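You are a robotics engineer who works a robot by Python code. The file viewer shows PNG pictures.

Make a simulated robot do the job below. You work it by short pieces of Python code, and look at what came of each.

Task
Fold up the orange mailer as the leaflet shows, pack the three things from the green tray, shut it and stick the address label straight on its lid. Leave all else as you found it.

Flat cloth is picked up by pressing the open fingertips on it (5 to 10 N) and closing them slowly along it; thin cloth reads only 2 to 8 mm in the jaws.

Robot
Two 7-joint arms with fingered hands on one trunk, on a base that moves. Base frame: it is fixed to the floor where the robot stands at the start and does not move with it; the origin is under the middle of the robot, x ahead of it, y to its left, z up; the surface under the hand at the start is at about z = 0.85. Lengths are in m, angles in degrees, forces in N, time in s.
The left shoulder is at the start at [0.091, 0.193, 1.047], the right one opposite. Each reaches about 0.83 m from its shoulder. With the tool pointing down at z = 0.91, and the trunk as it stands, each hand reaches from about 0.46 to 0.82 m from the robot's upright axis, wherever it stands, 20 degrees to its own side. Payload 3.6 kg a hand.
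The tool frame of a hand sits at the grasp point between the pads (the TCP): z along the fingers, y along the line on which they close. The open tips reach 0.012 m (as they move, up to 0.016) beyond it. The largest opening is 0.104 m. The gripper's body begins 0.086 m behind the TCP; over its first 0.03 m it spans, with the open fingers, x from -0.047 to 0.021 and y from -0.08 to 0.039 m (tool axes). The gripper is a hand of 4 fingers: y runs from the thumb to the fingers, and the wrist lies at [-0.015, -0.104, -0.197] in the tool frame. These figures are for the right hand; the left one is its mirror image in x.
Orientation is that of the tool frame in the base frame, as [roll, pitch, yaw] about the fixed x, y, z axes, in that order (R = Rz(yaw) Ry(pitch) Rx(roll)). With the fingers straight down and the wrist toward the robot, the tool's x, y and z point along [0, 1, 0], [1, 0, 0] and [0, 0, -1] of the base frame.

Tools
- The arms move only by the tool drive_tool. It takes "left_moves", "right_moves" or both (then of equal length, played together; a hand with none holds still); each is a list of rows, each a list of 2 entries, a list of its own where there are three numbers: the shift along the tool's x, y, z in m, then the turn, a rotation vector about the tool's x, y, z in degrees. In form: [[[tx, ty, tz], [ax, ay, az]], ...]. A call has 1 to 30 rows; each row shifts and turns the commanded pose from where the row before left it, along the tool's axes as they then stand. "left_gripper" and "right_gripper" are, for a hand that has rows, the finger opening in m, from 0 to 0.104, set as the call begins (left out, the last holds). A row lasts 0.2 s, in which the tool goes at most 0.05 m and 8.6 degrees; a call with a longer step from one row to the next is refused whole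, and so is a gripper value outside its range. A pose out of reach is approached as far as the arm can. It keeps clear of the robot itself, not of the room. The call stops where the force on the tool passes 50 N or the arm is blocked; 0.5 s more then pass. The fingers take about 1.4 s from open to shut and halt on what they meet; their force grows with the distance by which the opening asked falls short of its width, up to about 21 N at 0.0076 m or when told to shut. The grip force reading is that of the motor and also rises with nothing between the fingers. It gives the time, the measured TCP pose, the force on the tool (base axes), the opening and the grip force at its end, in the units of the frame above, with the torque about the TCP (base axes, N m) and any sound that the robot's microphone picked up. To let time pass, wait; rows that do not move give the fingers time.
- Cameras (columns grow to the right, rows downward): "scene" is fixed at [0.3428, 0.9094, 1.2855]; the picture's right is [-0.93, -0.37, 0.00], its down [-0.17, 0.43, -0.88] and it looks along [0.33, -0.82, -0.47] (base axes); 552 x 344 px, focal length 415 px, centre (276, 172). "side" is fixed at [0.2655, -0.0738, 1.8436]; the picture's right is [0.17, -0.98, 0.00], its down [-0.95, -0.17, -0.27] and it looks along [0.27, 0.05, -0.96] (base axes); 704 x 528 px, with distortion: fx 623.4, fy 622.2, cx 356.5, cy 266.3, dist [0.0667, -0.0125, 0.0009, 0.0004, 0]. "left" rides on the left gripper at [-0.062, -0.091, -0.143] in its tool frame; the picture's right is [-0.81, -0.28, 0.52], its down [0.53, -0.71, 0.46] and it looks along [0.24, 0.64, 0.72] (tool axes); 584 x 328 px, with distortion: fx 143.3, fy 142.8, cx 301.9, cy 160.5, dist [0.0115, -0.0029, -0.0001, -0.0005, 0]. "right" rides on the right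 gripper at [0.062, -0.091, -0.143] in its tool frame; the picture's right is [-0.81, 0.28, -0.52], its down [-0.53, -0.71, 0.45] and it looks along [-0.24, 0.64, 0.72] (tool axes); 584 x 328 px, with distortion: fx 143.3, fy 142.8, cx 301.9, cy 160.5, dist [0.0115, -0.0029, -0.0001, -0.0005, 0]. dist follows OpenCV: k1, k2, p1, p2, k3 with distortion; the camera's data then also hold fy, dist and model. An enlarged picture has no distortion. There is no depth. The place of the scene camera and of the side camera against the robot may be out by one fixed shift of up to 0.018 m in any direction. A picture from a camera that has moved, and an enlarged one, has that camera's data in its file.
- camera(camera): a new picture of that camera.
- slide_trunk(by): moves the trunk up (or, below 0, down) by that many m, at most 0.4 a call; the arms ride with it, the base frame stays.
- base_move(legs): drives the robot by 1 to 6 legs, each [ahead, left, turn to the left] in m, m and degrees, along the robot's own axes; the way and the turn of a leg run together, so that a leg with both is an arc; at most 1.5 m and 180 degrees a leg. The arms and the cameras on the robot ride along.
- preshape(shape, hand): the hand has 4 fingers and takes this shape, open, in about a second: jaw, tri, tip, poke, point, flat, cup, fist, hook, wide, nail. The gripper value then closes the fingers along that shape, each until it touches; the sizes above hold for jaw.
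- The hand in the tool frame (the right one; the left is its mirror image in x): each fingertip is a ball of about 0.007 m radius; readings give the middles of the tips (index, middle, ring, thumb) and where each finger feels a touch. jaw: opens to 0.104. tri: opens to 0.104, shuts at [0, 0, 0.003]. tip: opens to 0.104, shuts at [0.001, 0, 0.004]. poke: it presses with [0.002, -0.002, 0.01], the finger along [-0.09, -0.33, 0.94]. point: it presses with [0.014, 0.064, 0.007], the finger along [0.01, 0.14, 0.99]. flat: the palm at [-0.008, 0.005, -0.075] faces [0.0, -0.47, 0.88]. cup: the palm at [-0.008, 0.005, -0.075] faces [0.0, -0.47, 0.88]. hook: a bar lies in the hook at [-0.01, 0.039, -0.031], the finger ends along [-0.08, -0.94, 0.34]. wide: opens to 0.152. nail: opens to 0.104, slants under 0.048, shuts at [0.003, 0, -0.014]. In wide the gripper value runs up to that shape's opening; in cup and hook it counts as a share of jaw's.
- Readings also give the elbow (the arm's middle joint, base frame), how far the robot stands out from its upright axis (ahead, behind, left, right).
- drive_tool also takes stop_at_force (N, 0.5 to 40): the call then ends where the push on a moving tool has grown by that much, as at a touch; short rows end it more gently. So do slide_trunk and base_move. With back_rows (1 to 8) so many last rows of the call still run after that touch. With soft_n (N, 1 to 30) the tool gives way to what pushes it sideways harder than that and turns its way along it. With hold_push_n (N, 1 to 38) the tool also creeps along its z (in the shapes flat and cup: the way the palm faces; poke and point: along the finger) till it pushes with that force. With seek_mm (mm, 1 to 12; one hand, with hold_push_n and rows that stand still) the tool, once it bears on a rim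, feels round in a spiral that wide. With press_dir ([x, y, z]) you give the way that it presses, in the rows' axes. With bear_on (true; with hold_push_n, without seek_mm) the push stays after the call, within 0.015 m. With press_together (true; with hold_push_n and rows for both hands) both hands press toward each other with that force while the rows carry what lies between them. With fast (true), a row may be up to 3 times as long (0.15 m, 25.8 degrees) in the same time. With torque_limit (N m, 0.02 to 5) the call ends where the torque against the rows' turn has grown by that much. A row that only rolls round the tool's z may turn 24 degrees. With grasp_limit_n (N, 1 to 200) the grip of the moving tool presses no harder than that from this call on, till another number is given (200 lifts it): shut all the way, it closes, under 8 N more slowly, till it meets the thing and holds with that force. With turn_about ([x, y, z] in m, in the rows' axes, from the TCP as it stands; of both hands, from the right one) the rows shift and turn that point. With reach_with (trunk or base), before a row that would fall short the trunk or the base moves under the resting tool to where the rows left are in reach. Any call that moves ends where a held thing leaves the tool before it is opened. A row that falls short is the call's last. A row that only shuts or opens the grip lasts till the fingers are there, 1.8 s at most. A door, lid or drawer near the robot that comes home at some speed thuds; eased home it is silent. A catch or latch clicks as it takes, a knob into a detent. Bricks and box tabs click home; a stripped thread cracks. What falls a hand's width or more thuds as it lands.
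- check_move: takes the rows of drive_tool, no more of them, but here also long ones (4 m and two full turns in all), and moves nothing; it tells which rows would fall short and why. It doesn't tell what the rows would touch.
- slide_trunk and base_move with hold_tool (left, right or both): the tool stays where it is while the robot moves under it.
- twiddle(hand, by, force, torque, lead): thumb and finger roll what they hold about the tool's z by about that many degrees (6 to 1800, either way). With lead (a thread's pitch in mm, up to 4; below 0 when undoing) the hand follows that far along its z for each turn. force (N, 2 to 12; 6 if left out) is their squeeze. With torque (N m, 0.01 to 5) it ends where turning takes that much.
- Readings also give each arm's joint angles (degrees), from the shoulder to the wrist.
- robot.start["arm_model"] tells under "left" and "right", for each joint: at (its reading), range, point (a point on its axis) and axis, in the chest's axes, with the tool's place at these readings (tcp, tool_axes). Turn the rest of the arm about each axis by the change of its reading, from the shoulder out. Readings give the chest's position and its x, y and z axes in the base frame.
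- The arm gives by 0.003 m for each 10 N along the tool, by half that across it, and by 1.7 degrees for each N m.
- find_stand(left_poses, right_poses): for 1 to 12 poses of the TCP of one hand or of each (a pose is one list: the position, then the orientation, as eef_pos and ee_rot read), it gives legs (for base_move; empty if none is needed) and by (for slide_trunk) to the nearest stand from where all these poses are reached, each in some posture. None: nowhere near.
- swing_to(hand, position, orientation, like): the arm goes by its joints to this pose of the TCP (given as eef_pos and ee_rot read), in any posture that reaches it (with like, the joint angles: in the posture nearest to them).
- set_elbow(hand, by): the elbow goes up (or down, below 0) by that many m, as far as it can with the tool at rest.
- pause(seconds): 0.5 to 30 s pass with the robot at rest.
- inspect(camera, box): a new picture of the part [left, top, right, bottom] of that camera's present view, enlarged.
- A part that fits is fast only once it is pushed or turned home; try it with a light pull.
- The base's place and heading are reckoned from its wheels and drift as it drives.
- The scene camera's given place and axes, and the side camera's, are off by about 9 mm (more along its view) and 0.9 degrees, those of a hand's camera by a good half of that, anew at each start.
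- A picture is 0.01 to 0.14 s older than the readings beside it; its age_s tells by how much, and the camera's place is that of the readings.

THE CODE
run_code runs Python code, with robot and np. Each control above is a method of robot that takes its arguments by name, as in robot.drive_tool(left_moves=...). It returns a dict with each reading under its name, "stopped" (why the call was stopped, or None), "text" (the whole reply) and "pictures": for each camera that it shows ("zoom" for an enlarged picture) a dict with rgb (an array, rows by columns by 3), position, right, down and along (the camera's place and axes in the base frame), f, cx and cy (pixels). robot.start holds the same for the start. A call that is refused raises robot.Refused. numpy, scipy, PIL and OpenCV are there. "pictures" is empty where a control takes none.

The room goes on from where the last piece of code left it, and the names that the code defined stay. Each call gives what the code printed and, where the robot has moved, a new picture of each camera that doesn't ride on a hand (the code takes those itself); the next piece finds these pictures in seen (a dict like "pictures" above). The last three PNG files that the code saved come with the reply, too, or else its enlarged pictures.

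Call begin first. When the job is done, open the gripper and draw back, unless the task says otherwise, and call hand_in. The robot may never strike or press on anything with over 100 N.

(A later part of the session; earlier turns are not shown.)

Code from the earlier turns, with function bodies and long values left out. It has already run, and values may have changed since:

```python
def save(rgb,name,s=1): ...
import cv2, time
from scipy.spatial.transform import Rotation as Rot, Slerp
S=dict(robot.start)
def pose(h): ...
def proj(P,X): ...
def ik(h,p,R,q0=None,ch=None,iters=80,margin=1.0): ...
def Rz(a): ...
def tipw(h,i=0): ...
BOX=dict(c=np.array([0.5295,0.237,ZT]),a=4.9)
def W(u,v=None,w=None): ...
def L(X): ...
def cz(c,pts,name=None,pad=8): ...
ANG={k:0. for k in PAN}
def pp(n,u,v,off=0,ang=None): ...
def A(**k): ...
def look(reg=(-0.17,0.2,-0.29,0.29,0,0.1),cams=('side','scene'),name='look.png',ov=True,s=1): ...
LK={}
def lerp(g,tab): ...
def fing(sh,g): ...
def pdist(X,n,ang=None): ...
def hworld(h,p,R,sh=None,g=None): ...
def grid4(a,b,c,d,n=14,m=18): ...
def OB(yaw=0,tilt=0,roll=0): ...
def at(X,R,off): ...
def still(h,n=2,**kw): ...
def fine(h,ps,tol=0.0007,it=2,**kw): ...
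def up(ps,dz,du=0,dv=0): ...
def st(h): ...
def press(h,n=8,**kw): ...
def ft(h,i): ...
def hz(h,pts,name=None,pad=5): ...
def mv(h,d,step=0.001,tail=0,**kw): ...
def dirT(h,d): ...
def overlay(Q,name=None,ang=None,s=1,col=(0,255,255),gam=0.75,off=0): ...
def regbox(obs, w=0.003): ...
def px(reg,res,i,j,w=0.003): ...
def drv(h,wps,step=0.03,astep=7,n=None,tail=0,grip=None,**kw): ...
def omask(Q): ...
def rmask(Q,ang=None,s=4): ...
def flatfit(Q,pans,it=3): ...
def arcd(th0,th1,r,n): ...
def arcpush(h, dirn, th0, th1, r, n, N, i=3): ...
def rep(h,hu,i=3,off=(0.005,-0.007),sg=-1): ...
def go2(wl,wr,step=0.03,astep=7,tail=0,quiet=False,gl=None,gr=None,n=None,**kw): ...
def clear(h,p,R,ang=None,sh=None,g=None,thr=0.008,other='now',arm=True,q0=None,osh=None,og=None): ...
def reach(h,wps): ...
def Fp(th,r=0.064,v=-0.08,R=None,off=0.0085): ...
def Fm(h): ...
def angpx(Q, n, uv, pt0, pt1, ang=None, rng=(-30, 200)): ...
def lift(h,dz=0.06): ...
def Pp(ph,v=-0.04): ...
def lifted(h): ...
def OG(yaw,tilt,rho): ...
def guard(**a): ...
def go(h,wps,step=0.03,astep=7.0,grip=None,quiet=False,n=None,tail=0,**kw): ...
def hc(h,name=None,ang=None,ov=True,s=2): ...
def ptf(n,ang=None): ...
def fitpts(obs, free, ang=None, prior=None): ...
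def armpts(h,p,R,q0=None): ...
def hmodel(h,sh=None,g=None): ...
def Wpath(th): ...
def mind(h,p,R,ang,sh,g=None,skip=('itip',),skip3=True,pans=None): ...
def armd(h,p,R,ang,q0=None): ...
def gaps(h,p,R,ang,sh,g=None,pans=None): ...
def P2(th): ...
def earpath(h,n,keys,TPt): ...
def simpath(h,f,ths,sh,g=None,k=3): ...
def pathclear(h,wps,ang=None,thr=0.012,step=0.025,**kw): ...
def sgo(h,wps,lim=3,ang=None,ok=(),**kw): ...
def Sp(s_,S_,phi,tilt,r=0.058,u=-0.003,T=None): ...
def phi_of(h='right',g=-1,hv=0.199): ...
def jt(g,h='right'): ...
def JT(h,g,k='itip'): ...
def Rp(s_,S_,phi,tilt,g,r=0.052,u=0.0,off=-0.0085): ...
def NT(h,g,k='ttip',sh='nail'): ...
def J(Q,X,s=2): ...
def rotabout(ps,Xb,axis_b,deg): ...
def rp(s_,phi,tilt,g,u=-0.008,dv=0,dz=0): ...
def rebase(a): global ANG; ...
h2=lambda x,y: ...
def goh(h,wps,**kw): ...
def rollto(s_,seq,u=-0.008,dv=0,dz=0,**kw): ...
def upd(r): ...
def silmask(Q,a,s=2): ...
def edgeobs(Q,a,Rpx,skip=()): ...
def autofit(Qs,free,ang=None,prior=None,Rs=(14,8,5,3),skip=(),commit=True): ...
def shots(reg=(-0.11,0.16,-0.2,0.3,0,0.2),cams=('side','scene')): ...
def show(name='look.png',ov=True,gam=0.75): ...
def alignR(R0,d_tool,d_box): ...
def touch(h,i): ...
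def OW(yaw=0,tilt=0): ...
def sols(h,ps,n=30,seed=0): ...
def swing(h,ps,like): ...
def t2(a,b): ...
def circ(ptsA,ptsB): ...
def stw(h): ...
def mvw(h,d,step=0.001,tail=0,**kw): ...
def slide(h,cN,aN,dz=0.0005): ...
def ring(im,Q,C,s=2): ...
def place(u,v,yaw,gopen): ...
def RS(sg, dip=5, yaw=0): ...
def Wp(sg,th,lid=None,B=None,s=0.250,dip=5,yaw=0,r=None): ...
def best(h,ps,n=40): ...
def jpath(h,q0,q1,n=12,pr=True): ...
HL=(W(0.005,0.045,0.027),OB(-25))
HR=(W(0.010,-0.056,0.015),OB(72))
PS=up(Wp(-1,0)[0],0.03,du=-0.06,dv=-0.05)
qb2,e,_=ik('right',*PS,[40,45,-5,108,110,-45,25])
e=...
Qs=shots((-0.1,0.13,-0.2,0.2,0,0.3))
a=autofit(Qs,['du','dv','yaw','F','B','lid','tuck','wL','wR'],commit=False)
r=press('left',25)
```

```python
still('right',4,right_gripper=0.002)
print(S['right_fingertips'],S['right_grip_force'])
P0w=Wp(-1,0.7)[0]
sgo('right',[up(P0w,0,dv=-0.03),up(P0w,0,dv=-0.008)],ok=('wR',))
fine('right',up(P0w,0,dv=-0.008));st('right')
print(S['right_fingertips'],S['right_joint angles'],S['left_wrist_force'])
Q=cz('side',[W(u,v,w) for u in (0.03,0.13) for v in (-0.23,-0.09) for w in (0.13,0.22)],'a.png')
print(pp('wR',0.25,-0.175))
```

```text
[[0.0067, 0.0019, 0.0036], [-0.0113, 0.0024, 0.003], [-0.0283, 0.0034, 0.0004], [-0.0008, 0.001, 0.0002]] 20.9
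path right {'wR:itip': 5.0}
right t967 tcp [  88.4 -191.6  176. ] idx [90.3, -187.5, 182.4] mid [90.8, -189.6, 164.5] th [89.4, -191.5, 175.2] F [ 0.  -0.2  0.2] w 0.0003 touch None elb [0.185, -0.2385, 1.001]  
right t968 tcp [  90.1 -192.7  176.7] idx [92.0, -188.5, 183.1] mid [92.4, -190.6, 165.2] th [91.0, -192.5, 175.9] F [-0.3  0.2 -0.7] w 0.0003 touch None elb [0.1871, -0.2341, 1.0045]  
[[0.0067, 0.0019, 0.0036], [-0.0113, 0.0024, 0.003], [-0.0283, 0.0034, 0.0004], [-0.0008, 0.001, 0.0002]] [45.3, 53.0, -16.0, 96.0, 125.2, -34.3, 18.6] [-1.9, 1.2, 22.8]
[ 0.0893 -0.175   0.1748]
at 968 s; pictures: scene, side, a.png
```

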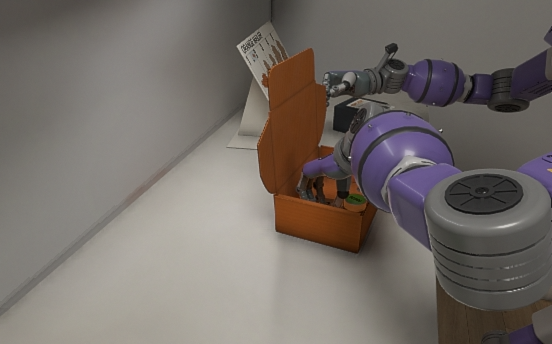

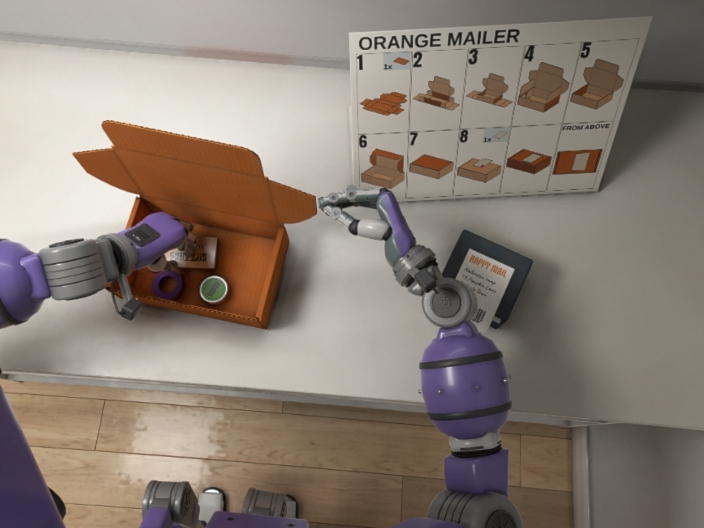

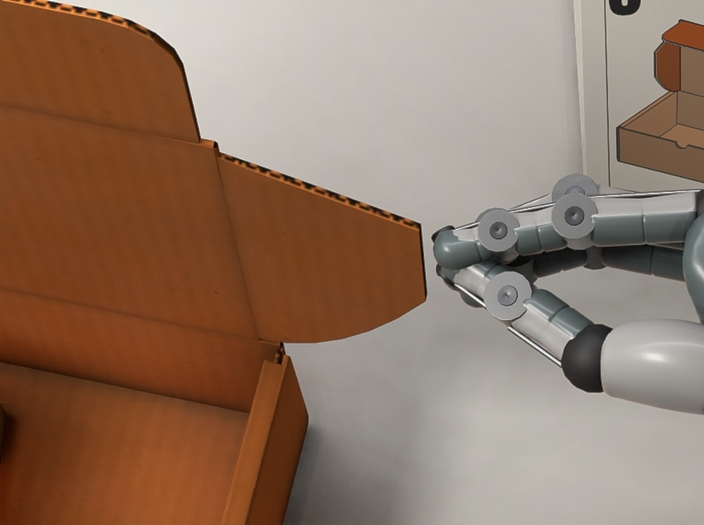

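```python
go('right',[up(P0w,0,dv=-0.02)],quiet=True)
for g in (0.010,0.004,0.010,0.003,0.010,0.0025):
    still('right',4,right_gripper=g);print(g,S['right_gripper_width'],S['right_fingertips'],S['right_grip_force'])
still('right',3,right_gripper=0.01)
still('right',8,right_gripper=0.0,grasp_limit_n=3);print('lim3',S['right_gripper_width'],S['right_fingertips'],S['right_grip_force'])
print(S['left_wrist_force'])
```

```text
0.01 0.0096 [[0.006, 0.0126, 0.0038], [-0.0112, 0.0123, 0.0041], [-0.0279, 0.013, -0.0001], [-0.0006, -0.0117, 0.0026]] 0.2
0.004 0.0043 [[0.0063, 0.0082, 0.004], [-0.011, 0.0087, 0.0033], [-0.028, 0.009, -0.0001], [-0.0003, -0.0088, 0.0029]] 0.0
0.01 0.0109 [[0.0062, 0.0124, 0.0044], [-0.0111, 0.0119, 0.0045], [-0.028, 0.0129, -0.0002], [0.0006, -0.013, 0.0028]] 0.1
0.003 0.0023 [[0.0061, 0.008, 0.0031], [-0.0116, 0.009, 0.0036], [-0.0282, 0.0088, 0.0], [0.0001, -0.0108, 0.0027]] 0.1
0.01 0.0088 [[0.0062, 0.0122, 0.0044], [-0.0111, 0.0124, 0.0042], [-0.0285, 0.0116, -0.0003], [0.0003, -0.0129, 0.0038]] 0.1
0.0025 0.0019 [[0.0062, 0.0079, 0.004], [-0.011, 0.0069, 0.0041], [-0.0285, 0.0075, -0.0005], [-0.0003, -0.0073, 0.0018]] 0.1
lim3 0.0001 [[0.006, 0.004, 0.0041], [-0.0109, 0.0031, 0.0024], [-0.0275, 0.0043, -0.0009], [-0.0016, -0.0058, 0.0035]] 2.5
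[-1.6, -0.1, 23.1]
at 981 s; pictures: scene, side
```

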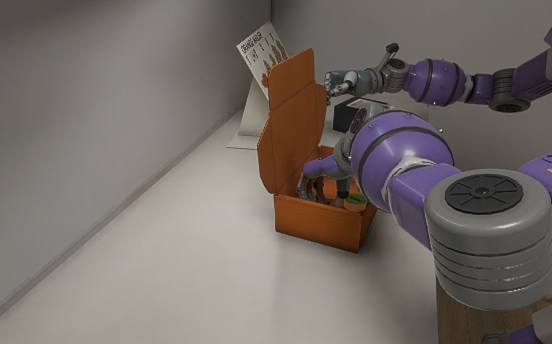

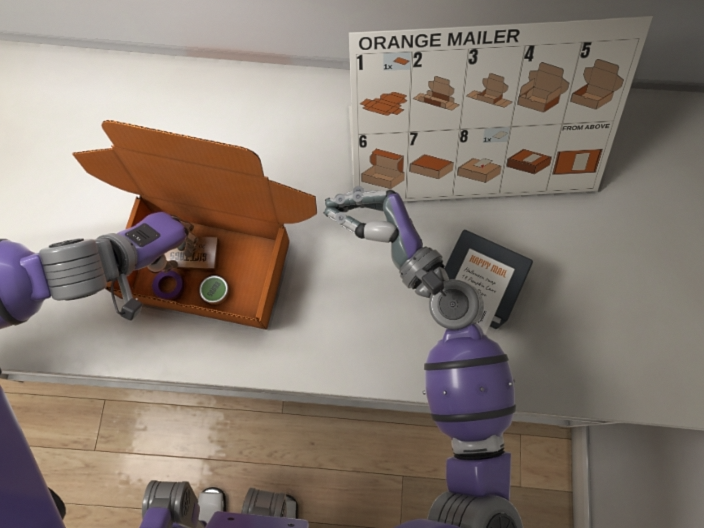

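```python
still('right',3,right_gripper=0.01,grasp_limit_n=200);still('right',4,right_gripper=0.0025)
P0w=Wp(-1,0.7)[0]
go('right',[up(P0w,0,dv=-0.004)],quiet=True);fine('right',up(P0w,0,dv=-0.004));st('right')
r=mv('right',[0,0.008,0],step=0.001,stop_at_force=1.5)
def wz(sg,name,ang=None,ov=True):
    Q=cz('side',[W(u,sg*v,w) for u in (0.0,0.13) for v in (0.04,0.22) for w in (0.08,0.23)]);LK['side']=Q
    overlay(Q,name,ang=ang,col=(0,255,255) if ov else None);return Q
wz(-1,'a.png',ov=False)
```

```text
right t985 tcp [  90.5 -185.5  175.5] idx [98.5, -181.5, 180.6] mid [98.6, -181.8, 164.2] th [81.7, -183.3, 175.3] F [ 0.5 -0.5 -0.1] w 0.0003 touch None elb [0.1912, -0.2364, 1.0045]  
right t987 tcp [  90.2 -175.8  177.2] idx [99.3, -172.1, 183.3] mid [98.3, -172.1, 166.0] th [81.4, -173.6, 177.0] F [-0.5 -0.7  0.2] w 0.0045 touch None elb [0.1925, -0.2341, 1.0044]
at 987 s; pictures: scene, side, a.png
```

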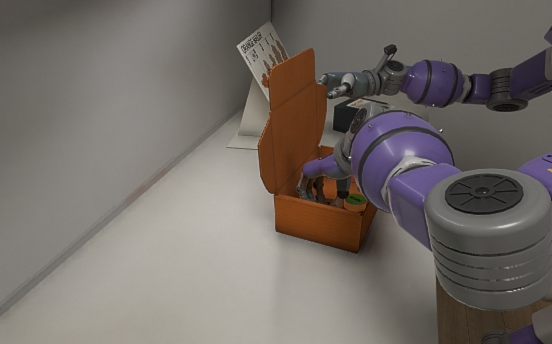

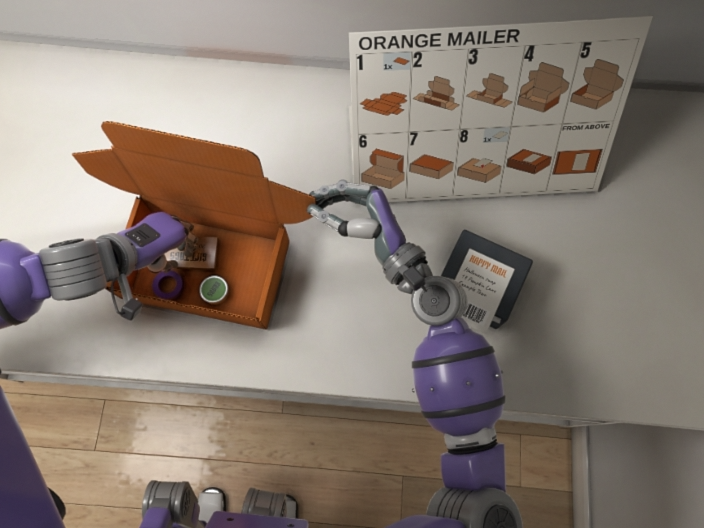

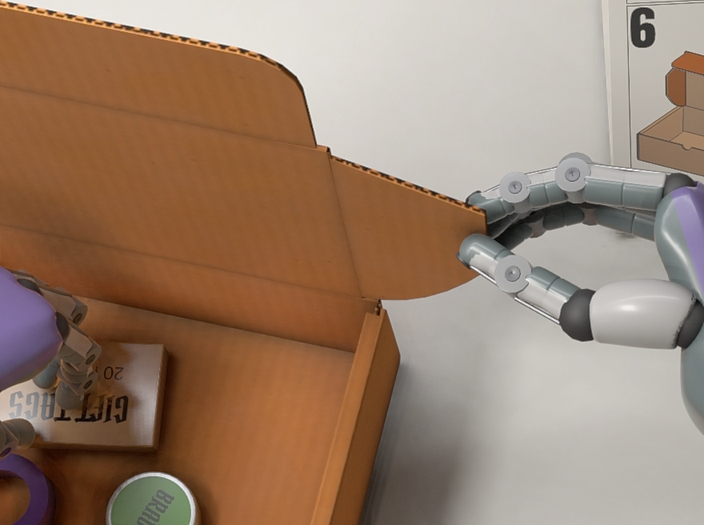

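```python
def RSy(sg,dip,yaw):
    # yaw about the lid's crease direction (nearly vertical), turning with the wing
    ax=ptf('lid')[0]@np.array([1.,0,0]);axw=Rz(BOX['a'])@ax
    return Rot.from_rotvec(axw*np.radians(sg*yaw)).as_matrix()@RS(sg,dip,0)
def Wpin(sg,th,yaw,r=0.057,dip=5,s=0.25,lid=None):
    n='wL' if sg>0 else 'wR';a=A(**{n:th})
    if lid is not None:a['lid']=lid
    return at(pp(n,s,sg*(0.1098+r),0,a),RSy(sg,dip,yaw),[0,0,0.0035]),a
def Wpush(sg,th,yaw,g=0.03,r=0.055,dip=5,s=0.25,lid=None):
    n='wL' if sg>0 else 'wR';a=A(**{n:th})
    if lid is not None:a['lid']=lid
    return at(pp(n,s,sg*(0.1098+r),-0.0084,a),RSy(sg,dip,yaw),[0,0.007+g/2,0.004]),a
for dip in (5,25):
    q=None
    for th in (0,20,40,55,70):
        ps,an=Wpin(-1,th,th,dip=dip);q,e,P=ik('right',*ps,q)
        print(dip,th,np.round(L(ps[0])*1000),np.round(q),round(e,4),np.round(P[3],2),clear('right',*ps,ang=an,g=0.003,q0=q))
    for th,yw in ((70,70),(90,60),(110,55),(128,50)):
        ps,an=Wpush(-1,th,yw,dip=dip);q,e,P=ik('right',*ps,q)
        print(dip,th,np.round(L(ps[0])*1000),np.round(q),round(e,4),np.round(P[3],2),clear('right',*ps,ang=an,g=0.03,q0=q))
    reach('right',[Wpin(-1,th,th,dip=dip)[0] for th in (0,20,40,55,70)]+[Wpush(-1,th,yw,dip=dip)[0] for th,yw in ((70,70),(90,60),(110,55),(128,50))])
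```

```text
5 0 [  90. -170.  175.] [ 47.  53. -20.  98. 124. -30.  20.] 0.0002 [ 0.19 -0.23  1.  ] wR:itip -1
5 20 [  70. -167.  177.] [ 69.  74. -64. 120. 140.  20.  18.] 0.0 [ 0.18 -0.29  1.1 ] wR:itip -1
5 40 [  51. -156.  178.] [ 72.  68. -72. 135. 154.  59.  -2.] 0.0002 [ 0.21 -0.27  1.08] wR:itip -1
5 55 [  41. -144.  179.] [ 71.  55. -73. 138. 153.  87. -11.] 0.0 [ 0.25 -0.23  1.04] wR:itip -1
5 70 [  34. -130.  180.] [ 72.  38. -75. 133. 146. 111. -19.] 0.0 [ 0.28 -0.16  1.  ] wR:itip -1
5 70 [  30. -117.  178.] [ 72.  36. -76. 132. 145. 112. -20.] 0.0 [ 0.29 -0.14  0.99] wR:itip -1
5 90 [  21. -101.  179.] [ 72.  41. -77. 137. 147. 103. -18.] 0.0 [ 0.28 -0.17  1.  ] wR:itip -1
5 110 [ 20. -83. 179.] [ 72.  41. -77. 137. 148.  98. -17.] 0.0 [ 0.28 -0.17  1.  ] wR:itip -1
5 128 [ 25. -68. 179.] [ 73.  42. -77. 136. 150.  92. -16.] 0.0 [ 0.28 -0.17  1.01] wR:itip -1
right every row is in reach
25 0 [  90. -170.  176.] [ 66.  65. -40. 104. 102. -29.  42.] 0.0001 [ 0.21 -0.27  1.08] wR:itip -0
25 20 [  70. -166.  178.] [ 54.  68. -33. 125.  36. -36. 111.] 0.0002 [ 0.18 -0.28  1.07] wR:itip -0
25 40 [  52. -156.  179.] [ 51.  54. -31. 138.   9. -71. 127.] 0.0002 [ 0.2  -0.23  1.01] wR:itip -0
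25 55 [  41. -144.  180.] [ 56.  39. -40. 140.  -9. -97. 128.] 0.0003 [ 0.24 -0.17  0.97] wR:itip -0
25 70 [  34. -130.  181.] [  58.   22.  -46.  135.  -30. -114.  123.] 0.0 [ 0.26 -0.09  0.94] wR:itip -0
25 70 [  31. -117.  179.] [  58.   19.  -47.  134.  -34. -114.  121.] 0.0 [ 0.26 -0.07  0.93] wR:itip -1
25 90 [  21. -101.  180.] [  55.   22.  -45.  139.  -26. -107.  120.] 0.0 [ 0.25 -0.09  0.93] wR:itip -2
25 110 [ 20. -83. 180.] [  55.   23.  -45.  139.  -23. -104.  119.] 0.0 [ 0.25 -0.09  0.93] wR:itip -2
25 128 [ 25. -68. 180.] [ 56.  23. -44. 138. -18. -99. 119.] 0.0 [ 0.25 -0.09  0.93] wR:itip -3
right every row is in reach
at 987 s; pictures: scene, side
```

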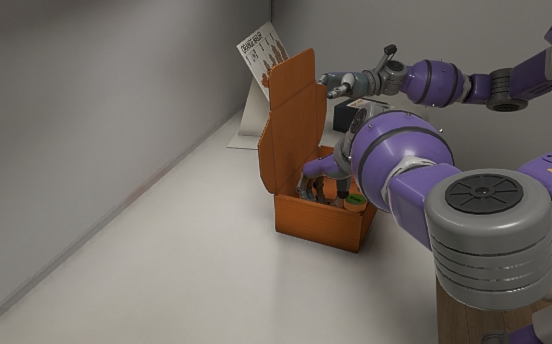

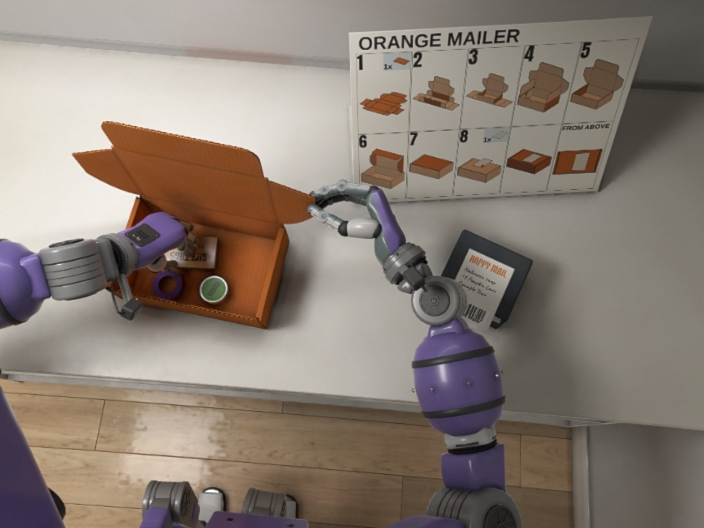

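```python
still('right',3,right_gripper=0.014)
P1=Wpin(-1,0.7,0)[0]
go('right',[P1],step=0.002,quiet=True);fine('right',P1);st('right')
still('right',4,right_gripper=0.0);st('right');print(S['right_grip_force'])
for th,yw in ((8,10),(18,22),(30,33)):
    ps,an=Wpin(-1,th,yw,lid=1.5)
    drv('right',[ps],step=0.003,astep=2.5,tail=1);print('   tgt',np.round(L(ps[0])*1000,1),S['right_moment'],S['right_joint angles'],S['left_wrist_force'])
    if S['stopped']:break
Q=wz(-1,'a.png',ang=an)
```

```text
right t990 tcp [  88.6 -169.7  175.9] idx [102.2, -164.4, 181.9] mid [102.2, -166.6, 163.7] th [72.9, -167.5, 175.2] F [-0.2 -0.5 -0.7] w 0.0112 touch None elb [0.1921, -0.2349, 1.0035]  
right t992 tcp [  88.6 -169.3  175.9] idx [92.8, -164.8, 180.0] mid [93.0, -166.9, 164.7] th [81.9, -166.7, 175.8] F [1.  1.1 0.4] w 0.0 touch [[0.0057, 0.0007, 0.0045], [-0.011, 0.0005, 0.0033], [-0.0274, -0.0013, 0.0009], [-0.0002, -0.0019, 0.0029]] elb [0.1935, -0.2331, 1.0041]  
20.6
right t993 tcp [  79.5 -169.5  176.3] idx [84.5, -165.7, 180.2] mid [84.2, -168.1, 165.0] th [73.4, -165.7, 176.2] F [1.2 4.5 2.6] w 0.0 touch [[0.0048, 0.0009, 0.004], [-0.0115, -0.0002, 0.0034], [-0.0273, 0.0006, 0.0005], [-0.0004, -0.0015, 0.0035]] elb [0.1766, -0.2675, 1.046]  
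   tgt [  79.  -169.7  175.7] [0.0, -0.15, -0.01] [46.6, 63.9, -30.9, 109.7, 113.5, -7.1, 36.5] [-1.6, 0.2, 23.5]
right t994 tcp [  68.6 -168.3  176.7] idx [74.2, -165.6, 180.6] mid [75.5, -168.4, 166.0] th [63.1, -163.7, 175.9] F [ 1.3 -0.1  3.8] w 0.0 touch [[0.0047, 0.001, 0.004], [-0.0093, 0.0011, 0.0031], [-0.0273, 0.0009, 0.0], [0.0003, -0.0017, 0.0027]] elb [0.19, -0.2871, 1.116]  
   tgt [  68.7 -167.2  176.3] [-0.01, -0.13, 0.05] [75.3, 75.1, -72.3, 121.6, 140.1, 24.3, 18.1] [-1.4, 1.2, 24.3]
right t996 tcp [  57.8 -165.2  178. ] idx [63.8, -163.5, 181.9] mid [64.5, -166.7, 167.3] th [54.0, -160.0, 177.6] F [ 0.8 -3.1  4.2] w 0.0 touch [[0.0049, 0.0006, 0.0039], [-0.0101, 0.0017, 0.0041], [-0.0275, 0.0011, 0.0004], [0.0, -0.0023, 0.0024]] elb [0.1988, -0.2863, 1.1109]  
   tgt [  57.2 -162.1  176.9] [-0.03, -0.13, 0.05] [78.9, 73.1, -79.3, 130.0, 149.8, 45.1, 7.1] [-1.3, 2.3, 24.5]
at 996 s; pictures: scene, side, a.png
```

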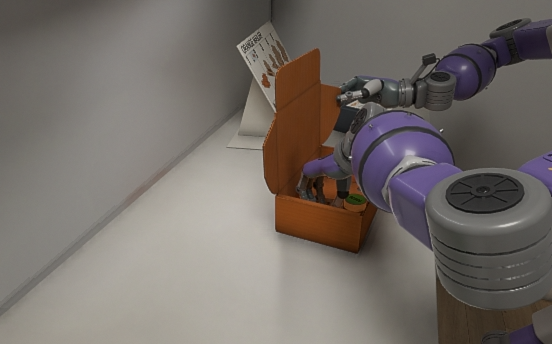

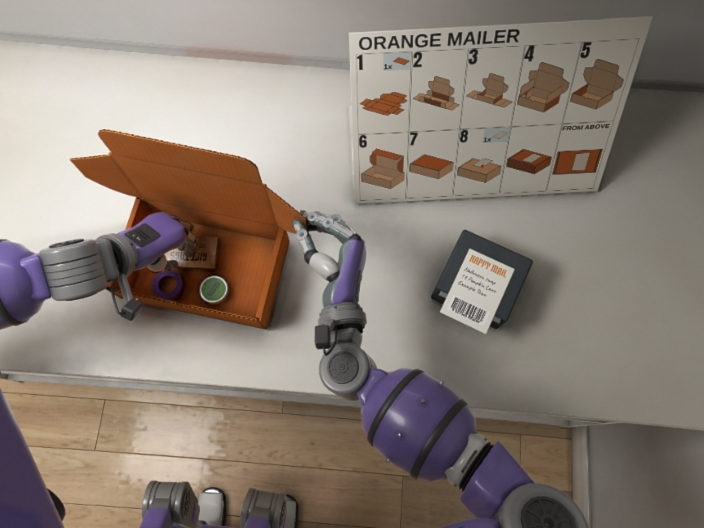

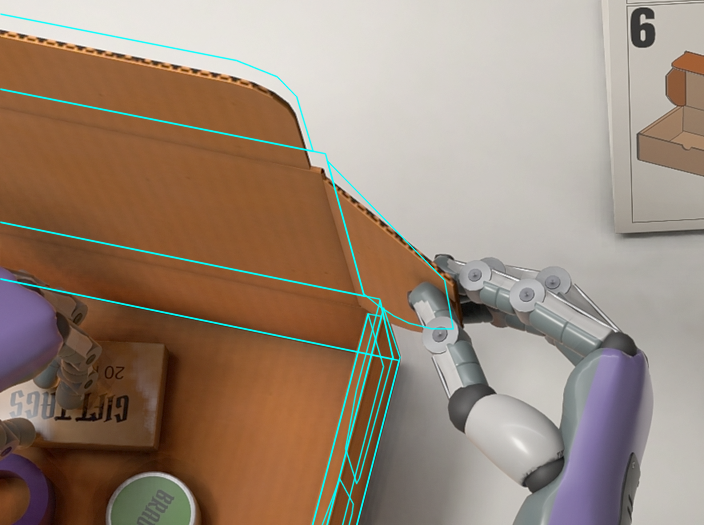

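```python
Qs=shots((-0.1,0.13,-0.2,0.2,0,0.3))
a=autofit(Qs,['du','dv','yaw','B','lid','tuck','wL','wR'],ang=A(wR=27,lid=4),commit=False)
overlay(Qs[0],'a.png',ang=a)
R,t=ptf('wR',a)
for i in range(4): print(np.round((L(tipw('right',i))-t)@R*1000,1))
```

```text
fit {'du': 0.0002, 'dv': -0.0003, 'yaw': -0.0, 'B': 88.9, 'lid': -1.2, 'tuck': 1.1, 'wL': 8.0, 'wR': 24.4} n 237 med 0.41
[ 255.9 -165.9   -5.5]
[ 241.4 -168.2   -8. ]
[ 225.2 -172.5   -7.7]
[ 251.3 -166.7    4.7]
at 996 s; pictures: a.png
```

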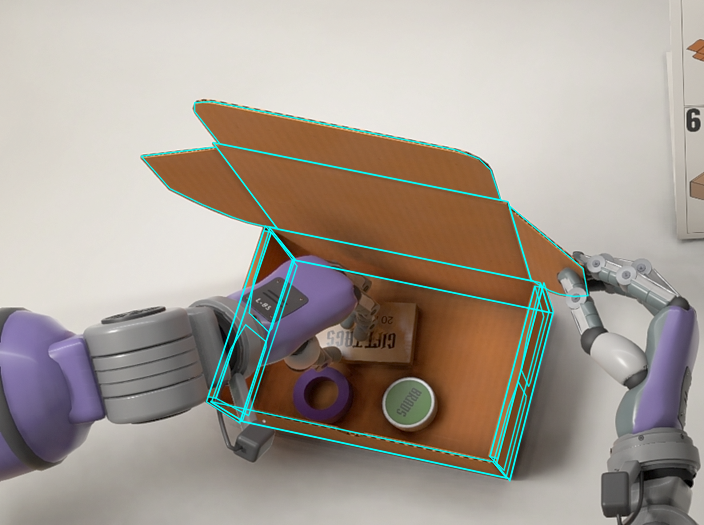

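```python
ANG['B']=87.5;ANG['lid']=-0.5
for th,yw in ((40,40),(52,47),(65,54)):
    ps,an=Wpin(-1,th,yw)
    drv('right',[ps],step=0.003,astep=2.5,tail=1);print('   tgt',np.round(L(ps[0])*1000,1),S['right_moment'],S['right_joint angles'],S['left_wrist_force'])
    if S['stopped']:break
Qs=shots((-0.1,0.13,-0.2,0.2,0,0.3))
a=autofit(Qs,['du','dv','yaw','B','lid','tuck','wL','wR'],ang=A(wR=62,lid=0),commit=False)
overlay(Qs[0],'a.png',ang=a)
R,t=ptf('wR',a)
for i in range(4): print(np.round((L(tipw('right',i))-t)@R*1000,1))
```

```text
right t997 tcp [  45.9 -155.1  177.3] idx [52.0, -154.2, 181.2] mid [52.3, -157.3, 166.6] th [42.5, -148.6, 177.6] F [ 0.3 -5.   5.6] w 0.0 touch [[0.0055, 0.0014, 0.0036], [-0.011, 0.0011, 0.0042], [-0.0272, 0.0003, 0.0], [0.0001, -0.0024, 0.0036]] elb [0.2144, -0.2693, 1.094]  
   tgt [  45.8 -156.1  177.4] [-0.05, -0.13, -0.04] [77.3, 68.7, -79.8, 135.1, 152.0, 60.9, 2.5] [-0.2, 1.1, 23.1]
right t998 tcp [  36.1 -147.5  178. ] idx [42.2, -147.4, 182.0] mid [42.4, -150.5, 167.3] th [33.5, -140.7, 178.3] F [-1.1 -2.7  3.1] w 0.0 touch [[0.0043, 0.0014, 0.0053], [-0.0109, 0.0009, 0.004], [-0.0273, -0.0012, 0.0004], [-0.0006, -0.0019, 0.0014]] elb [0.2342, -0.253, 1.073]  
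   tgt [  37.3 -147.3  177.9] [-0.07, -0.09, -0.06] [75.7, 62.7, -80.1, 137.7, 151.2, 74.8, -1.6] [-0.9, 2.3, 24.9]
right t1000 tcp [  29.2 -135.8  175.9] idx [35.4, -136.3, 179.8] mid [34.0, -139.1, 164.4] th [27.5, -128.7, 176.1] F [-0.2 -4.3  4.7] w 0.0 touch [[0.0052, 0.0019, 0.0048], [-0.0108, -0.0001, 0.0045], [-0.0267, -0.0011, 0.0008], [0.0001, -0.0017, 0.0017]] elb [0.2559, -0.2259, 1.0473]  
   tgt [  30.3 -136.   178.3] [0.0, -0.11, -0.11] [74.9, 54.3, -79.7, 138.7, 151.3, 89.5, -7.5] [-0.1, 2.0, 25.7]
fit {'du': 0.0003, 'dv': 0.0001, 'yaw': -0.1, 'B': 87.7, 'lid': 0.8, 'tuck': 1.0, 'wL': 7.6, 'wR': 61.3} n 245 med 0.52
[ 253.4 -163.3   -0.9]
[ 238.  -165.5   -2.8]
[ 222.4 -172.    -2.7]
[ 249.5 -166.5    9.5]
at 1000 s; pictures: scene, side, a.png
```

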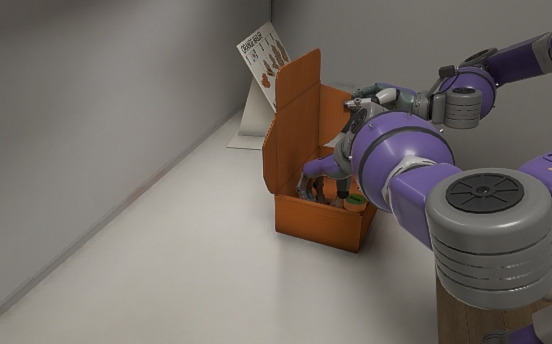

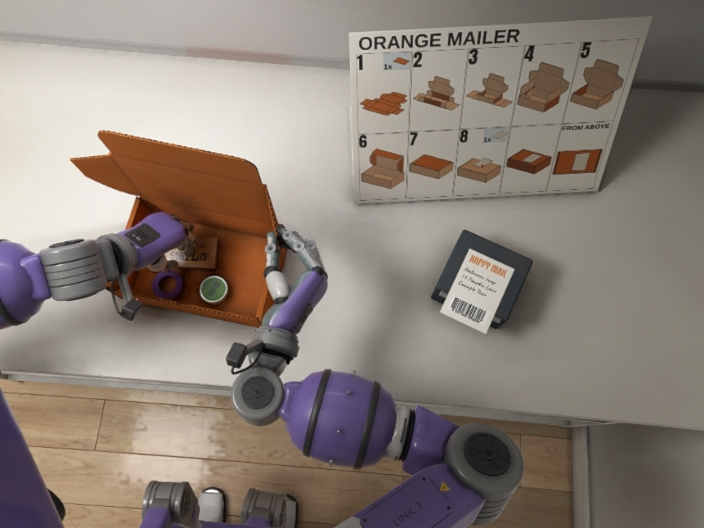

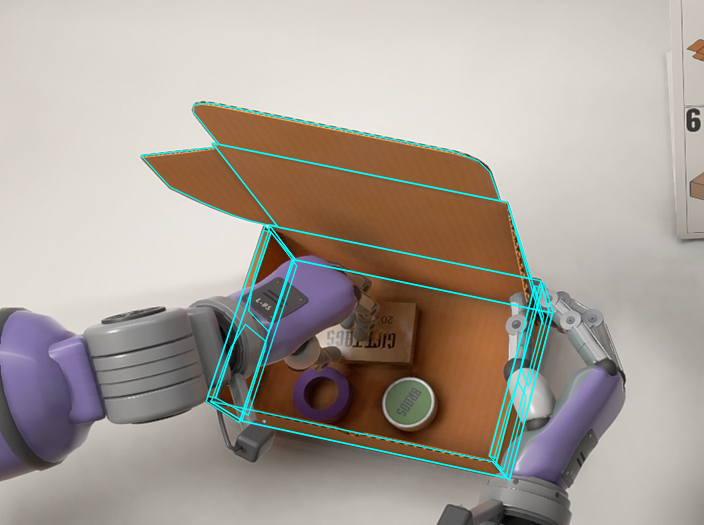

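```python
ANG['B']=87.0;ANG['lid']=0.0
ps,an=Wpush(-1,63,54,g=0.025,r=0.054)
drv('right',[ps],n=2,tail=2,grip=0.025);print('   tgt',np.round(L(ps[0])*1000,1),S['right_moment'],S['left_wrist_force'])
for th,r_ in ((80,0.053),(95,0.052),(110,0.051),(122,0.050)):
    ps,an=Wpush(-1,th,52,g=0.025,r=r_)
    drv('right',[ps],step=0.004,astep=2.5,tail=1);print('   tgt',np.round(L(ps[0])*1000,1),S['right_moment'],S['left_wrist_force'])
    if S['stopped']:break
Qs=shots((-0.1,0.13,-0.2,0.2,0,0.3))
a=autofit(Qs,['du','dv','yaw','B','lid','tuck','wL','wR'],ang=A(wR=120,lid=0),commit=False)
overlay(Qs[0],'a.png',ang=a)
R,t=ptf('wR',a)
for i in range(4): print(np.round((L(tipw('right',i))-t)@R*1000,1))
```

```text
right t1001 tcp [  28.5 -127.4  178.2] idx [44.7, -142.5, 184.9] mid [42.8, -145.3, 167.2] th [19.3, -108.8, 178.0] F [ 0.7 -1.5  1.1] w 0.027 touch [[0.0062, 0.0161, 0.0034], None, [-0.0266, 0.0139, 0.0014], None] elb [0.2611, -0.2153, 1.0391]  
   tgt [  26.4 -128.4  177.5] [-0.01, 0.02, -0.03] [-1.5, -0.1, 25.3]
right t1002 tcp [  19.1 -114.7  177. ] idx [34.3, -126.4, 182.1] mid [33.6, -129.4, 165.8] th [9.2, -96.4, 176.8] F [ 0.  -1.2  0.1] w 0.0252 touch [[0.0073, 0.0156, 0.0068], None, None, None] elb [0.264, -0.2122, 1.0372]  
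   tgt [  19.5 -114.4  177.8] [0.02, 0.02, -0.01] [-1.5, 1.0, 24.1]
right t1004 tcp [ 17.4 -98.9 178.4] idx [33.8, -111.8, 184.1] mid [31.8, -113.8, 167.0] th [7.7, -80.7, 178.2] F [-0.8 -2.8 -0.7] w 0.0251 touch [[0.007, 0.0154, 0.008], None, None, None] elb [0.2687, -0.1979, 1.0275]  
   tgt [  17.7 -100.8  177.9] [0.01, 0.0, -0.06] [-0.7, 0.6, 25.4]
right t1005 tcp [ 19.7 -89.  178.6] idx [35.9, -101.9, 184.6] mid [34.2, -104.0, 167.5] th [9.9, -70.8, 178.2] F [ 0.4 -2.1  0.6] w 0.0245 touch [[0.0086, 0.0191, 0.012], None, None, None] elb [0.2798, -0.1859, 1.0211]  
   tgt [ 19.5 -87.4 177.8] [0.0, -0.03, -0.06] [-1.1, 0.9, 25.7]
right t1006 tcp [ 22.9 -78.2 176.5] idx [36.9, -90.4, 182.7] mid [37.4, -93.0, 165.2] th [13.1, -60.0, 176.3] F [-0.2 -1.5  0.3] w 0.0259 touch [[0.0094, 0.0193, 0.0125], None, None, None] elb [0.2826, -0.1775, 1.019]  
   tgt [ 23.4 -77.6 177.6] [0.01, -0.04, -0.03] [-0.9, 0.8, 25.7]
fit {'du': 0.0003, 'dv': 0.0003, 'yaw': -0.1, 'B': 84.7, 'lid': -0.8, 'tuck': 1.4, 'wL': 8.0, 'wR': 118.6} n 261 med 0.45
[ 252.2 -169.6  -10.5]
[ 234.8 -166.2  -11.7]
[ 219.1 -166.1  -14.8]
[ 243.3 -204.3    5.1]
at 1006 s; pictures: scene, side, a.png
```

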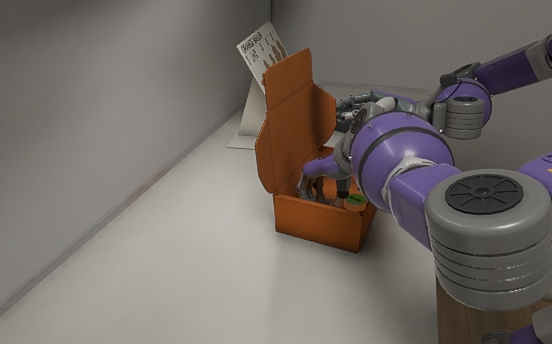

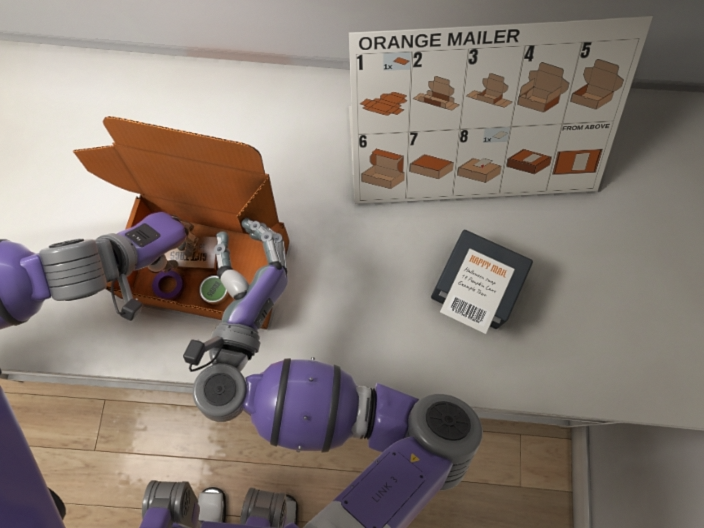

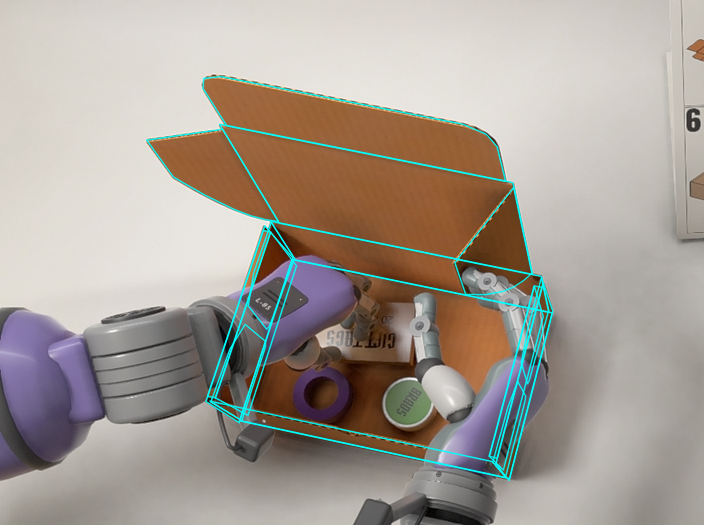

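```python
mv('right',[0.004,0.003,0],step=0.002,tail=2)
Qs=shots((-0.1,0.13,-0.2,0.2,0,0.3))
a=autofit(Qs,['du','dv','yaw','B','lid','tuck','wL','wR'],ang=A(wR=122,lid=-1,B=84.7),commit=False)
wps=[Wpush(-1,th,52,g=0.025,r=r_)[0] for th,r_ in ((110,0.050),(95,0.051),(80,0.052),(68,0.053))]
drv('right',wps,step=0.005,tail=2)
Qs=shots((-0.1,0.13,-0.2,0.2,0,0.3))
a=autofit(Qs,['du','dv','yaw','B','lid','tuck','wL','wR'],ang=A(wR=83,lid=0,B=85.5),commit=False)
overlay(Qs[0],'a.png',ang=a)
R,t=ptf('wR',a)
for i in range(4): print(np.round((L(tipw('right',i))-t)@R*1000,1))
```

```text
right t1007 tcp [ 27.8 -74.4 175.9] idx [43.5, -86.6, 181.7] mid [42.4, -89.1, 164.6] th [17.9, -56.2, 175.7] F [-1.4 -1.   1.4] w 0.0256 touch [[0.0098, 0.0192, 0.0116], None, None, None] elb [0.2871, -0.1734, 1.0196]  
fit {'du': 0.0003, 'dv': 0.0003, 'yaw': -0.1, 'B': 84.7, 'lid': -3.1, 'tuck': 1.3, 'wL': 8.0, 'wR': 122.0} n 262 med 0.46
right t1010 tcp [  22.2 -122.9  178.6] idx [38.6, -136.5, 184.7] mid [36.5, -137.9, 167.3] th [12.5, -104.7, 178.4] F [-0.2  0.5  0.2] w 0.0255 touch None elb [0.2579, -0.2201, 1.0418]  
fit {'du': 0.0004, 'dv': -0.0001, 'yaw': -0.0, 'B': 84.6, 'lid': -2.3, 'tuck': 1.2, 'wL': 7.8, 'wR': 79.3} n 245 med 0.43
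[ 252.7 -173.   -15.1]
[ 235.1 -172.9  -16.4]
[ 219.3 -174.3  -18.9]
[ 242.9 -191.7   20.9]
at 1010 s; pictures: scene, side, a.png
```

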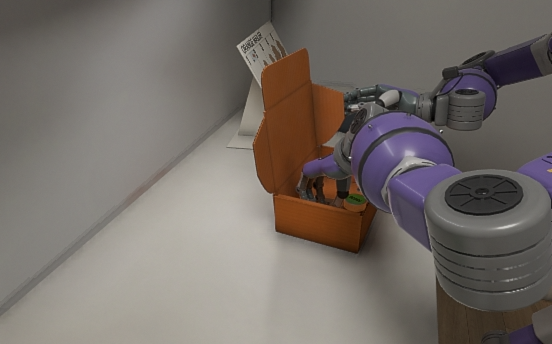

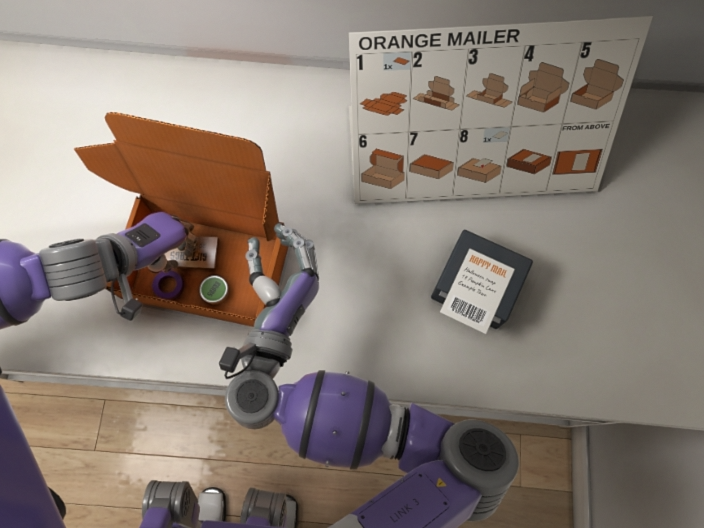

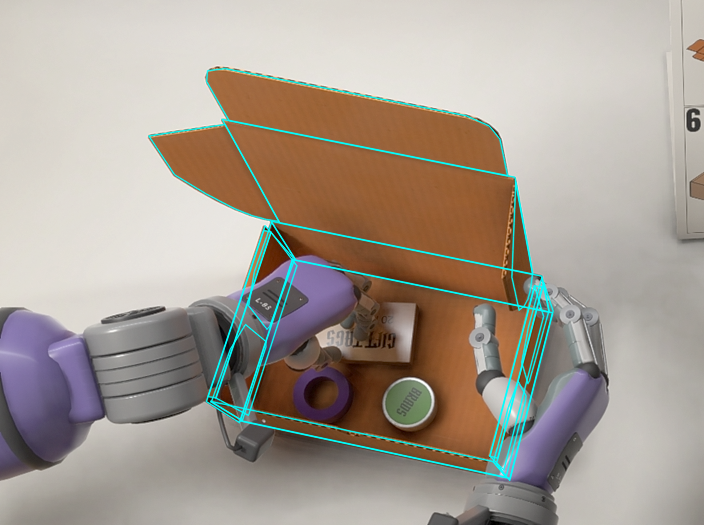

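```python
ANG.update(B=84.6,lid=-2.3,tuck=1.2,wL=7.9)
Q=cz('side',[W(u,v,w) for u in (0.0,0.11) for v in (-0.14,-0.08) for w in (0.08,0.23)])
im=overlay(Q,col=None)
for th in range(75,101,5):
    for s_ in (0.2699,0.2162):
        x,y=proj(Q,W(pp('wR',s_,-0.175,0,A(wR=th))))[0];cv2.circle(im,(int(x),int(y)),2,(0,255,255),-1)
        if th%10==0: cv2.putText(im,str(th),(int(x)-8,int(y)+16),0,0.4,(0,255,255),1)
save(im,'a.png',1.5)
```

```text
at 1010 s; pictures: a.png
```

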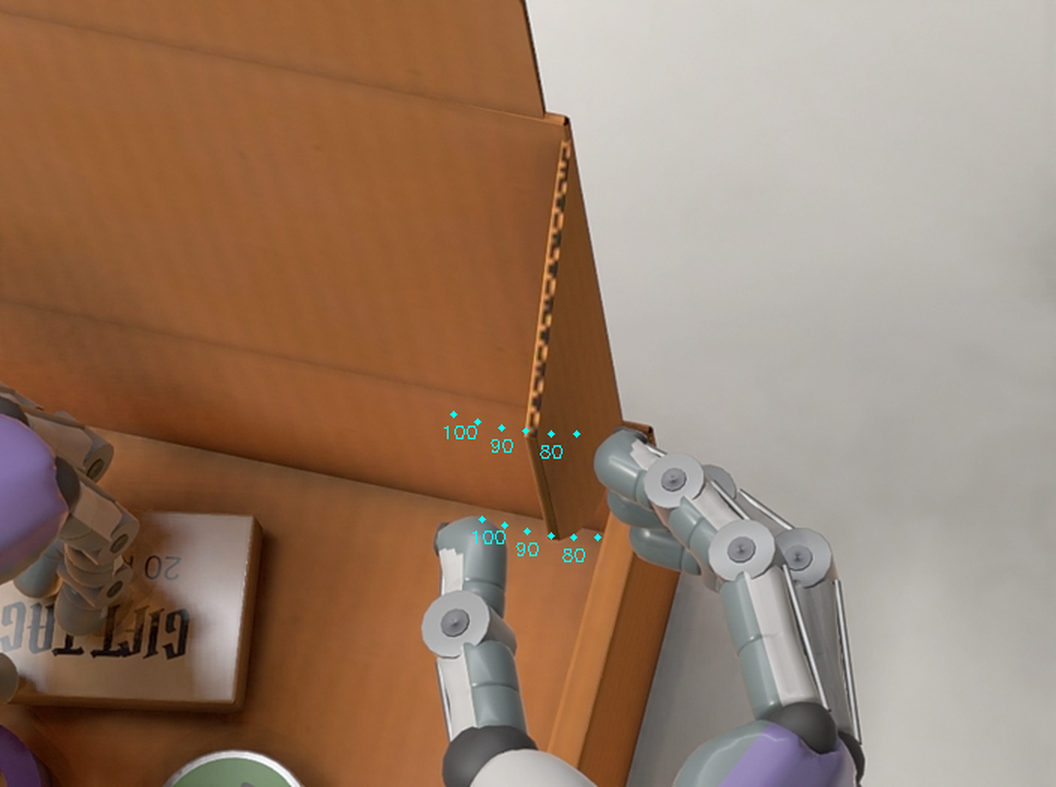

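```python
ANG['wR']=84.0
p,R=pose('right')
sgo('right',[up((p,R),0.005,du=-0.03,dv=-0.015),up((p,R),0.02,du=-0.045,dv=-0.05),(W(-0.01,-0.22,0.21),RS(-1))],ok=('wR',))
print(S['right_joint angles'])
mv('left',[0,0,0.004],step=0.001,tail=1);lift('left',0.10)
HR=(W(0.005,-0.058,0.015),OB(25))
print(clear('right',*HR,g=0.02,other=None,thr=0.02))
```

```text
path right {'IK': 0}
Traceback (most recent call last):
  File "code204", line 3, in <module>
    sgo('right',[up((p,R),0.005,du=-0.03,dv=-0.015),up((p,R),0.02,du=-0.045,dv=-0.05),(W(-0.01,-0.22,0.21),RS(-1))],ok=('wR',))
    ~~~^^^^^^^^^^^^^^^^^^^^^^^^^^^^^^^^^^^^^^^^^^^^^^^^^^^^^^^^^^^^^^^^^^^^^^^^^^^^^^^^^^^^^^^^^^^^^^^^^^^^^^^^^^^^^^^^^^^^^^^^
  File "code85", line 17, in sgo
    if bad: raise Exception('PATH %s'%bad)
            ^^^^^^^^^^^^^^^^^^^^^^^^^^^^^^
Exception: PATH {'IK': 0}
at 1010 s; pictures: none, as the robot has not moved
```

```python
p,R=pose('right')
sgo('right',[(up((p,R),0.005,du=-0.012,dv=-0.005)[0],RSy(-1,5,46)),(up((p,R),0.015,du=-0.014,dv=-0.05)[0],RSy(-1,5,32)),(W(0.01,-0.22,0.21),RS(-1))],ok=('wR',),step=0.015,astep=5)
print(S['right_joint angles'])
mv('left',[0,0,0.004],step=0.001,tail=1);lift('left',0.10)
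HR=(W(0.005,-0.058,0.015),OB(25))
print(clear('right',*HR,g=0.02,other=None,thr=0.02))
```

```text
path right {'IK': 0}
Traceback (most recent call last):
  File "code205", line 2, in <module>
    sgo('right',[(up((p,R),0.005,du=-0.012,dv=-0.005)[0],RSy(-1,5,46)),(up((p,R),0.015,du=-0.014,dv=-0.05)[0],RSy(-1,5,32)),(W(0.01,-0.22,0.21),RS(-1))],ok=('wR',),step=0.015,astep=5)
    ~~~^^^^^^^^^^^^^^^^^^^^^^^^^^^^^^^^^^^^^^^^^^^^^^^^^^^^^^^^^^^^^^^^^^^^^^^^^^^^^^^^^^^^^^^^^^^^^^^^^^^^^^^^^^^^^^^^^^^^^^^^^^^^^^^^^^^^^^^^^^^^^^^^^^^^^^^^^^^^^^^^^^^^^^^^^^^^^^^^
  File "code85", line 17, in sgo
    if bad: raise Exception('PATH %s'%bad)
            ^^^^^^^^^^^^^^^^^^^^^^^^^^^^^^
Exception: PATH {'IK': 0}
at 1010 s; pictures: none, as the robot has not moved
```

```python
print(S['right_joint angles'])
wps=[(up((p,R),0.005,du=-0.008,dv=-0.005)[0],RSy(-1,5,48)),(up((p,R),0.015,du=-0.008,dv=-0.05)[0],RSy(-1,5,34)),(W(0.03,-0.21,0.205),RSy(-1,5,15)),(W(0.03,-0.23,0.205),RS(-1))]
q=None
for ps in wps:
    q,e,P=ik('right',*ps,q);print(np.round(q),round(e,4),clear('right',*ps,q0=q))
reach('right',wps)
```

```text
[75.0, 53.1, -80.2, 139.6, 150.6, 89.6, -8.0]
[ 77.  59. -81. 143. 154.  84. -10.] 0.0017 
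[ 78.  80. -79. 141. 152.  50.   4.] 0.0 
[ 78.  88. -74. 124. 101.  14.  61.] 0.0001 
[ 84.  86. -78. 108.  22.  27. 141.] 0.0001 
right every row is in reach
at 1010 s; pictures: scene, side
```

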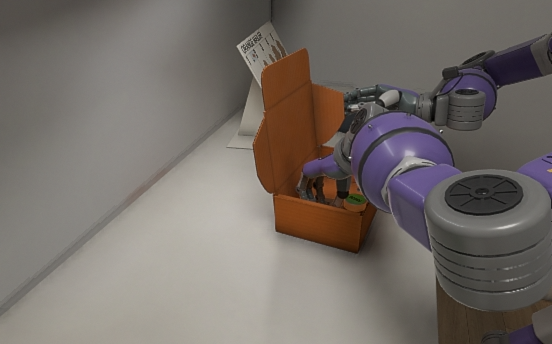

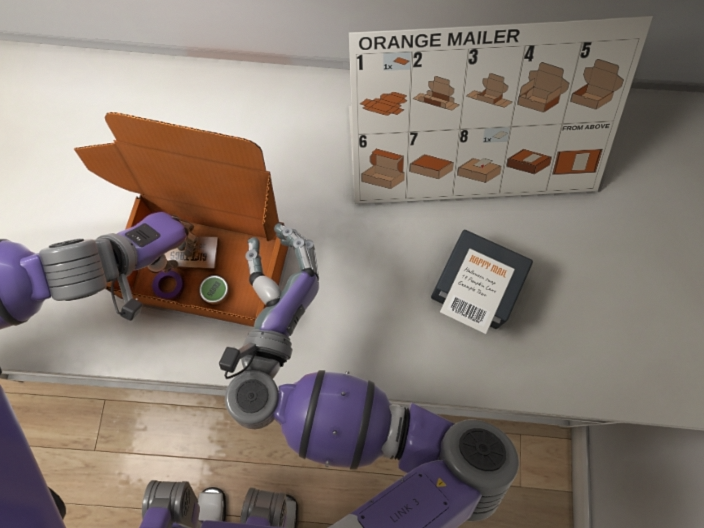

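```python
wps=[(up((p,R),0.003,du=-0.008,dv=-0.005)[0],RSy(-1,5,48)),(up((p,R),0.003,du=-0.006,dv=-0.045)[0],RSy(-1,5,34)),(W(0.05,-0.19,0.18),RSy(-1,5,15)),(W(0.06,-0.21,0.18),RS(-1))]
pathclear('right',wps)
go('right',wps,step=0.012,astep=4)
print(S['right_joint angles'])
mv('left',[0,0,0.004],step=0.001,tail=1);lift('left',0.10)
HR=(W(0.005,-0.058,0.015),OB(25))
print(clear('right',*HR,g=0.02,other=None,thr=0.02))
```

```text
path right {}
right t1014 tcp [  61.6 -211.6  179.4] idx [82.4, -207.1, 185.4] mid [82.0, -208.8, 167.9] th [41.2, -208.1, 179.6] F [-0.2 -0.6 -0.5] w 0.0255 touch None elb [0.193, -0.2885, 1.14]  
[92.7, 77.4, -88.8, 100.4, 26.5, 27.5, 135.7]
left t1015 tcp [ 6.5 44.  25.3] idx [17.0, 32.7, 22.9] mid [24.7, 48.1, 21.6] th [-6.3, 52.0, 22.6] F [ 0.3 -0.7 18. ] w 0.0193 touch [[-0.0096, 0.0154, 0.011], [0.007, 0.0126, 0.0107], None, [0.0014, -0.0171, 0.011]] elb [0.281, 0.5825, 1.0913]  
left t1016 tcp [ 6.  45.  40.8] idx [19.2, 32.2, 38.3] mid [25.9, 47.5, 37.9] th [-10.5, 51.9, 37.1] F [ 0.5 -0.5  0.2] w 0.0222 touch None elb [0.2794, 0.5857, 1.0942] stopped in row 3 (left hand): the held thing left the tool; the commanded pose is now the  
left t1017 tcp [  6.9  45.  126.1] idx [20.1, 32.1, 123.6] mid [26.8, 47.4, 123.2] th [-9.6, 51.8, 122.4] F [ 0.8 -0.5 -0.1] w 0.0223 touch None elb [0.2912, 0.5854, 1.1365]  
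base:itip 1, table:itip 4
at 1017 s; pictures: scene, side
```

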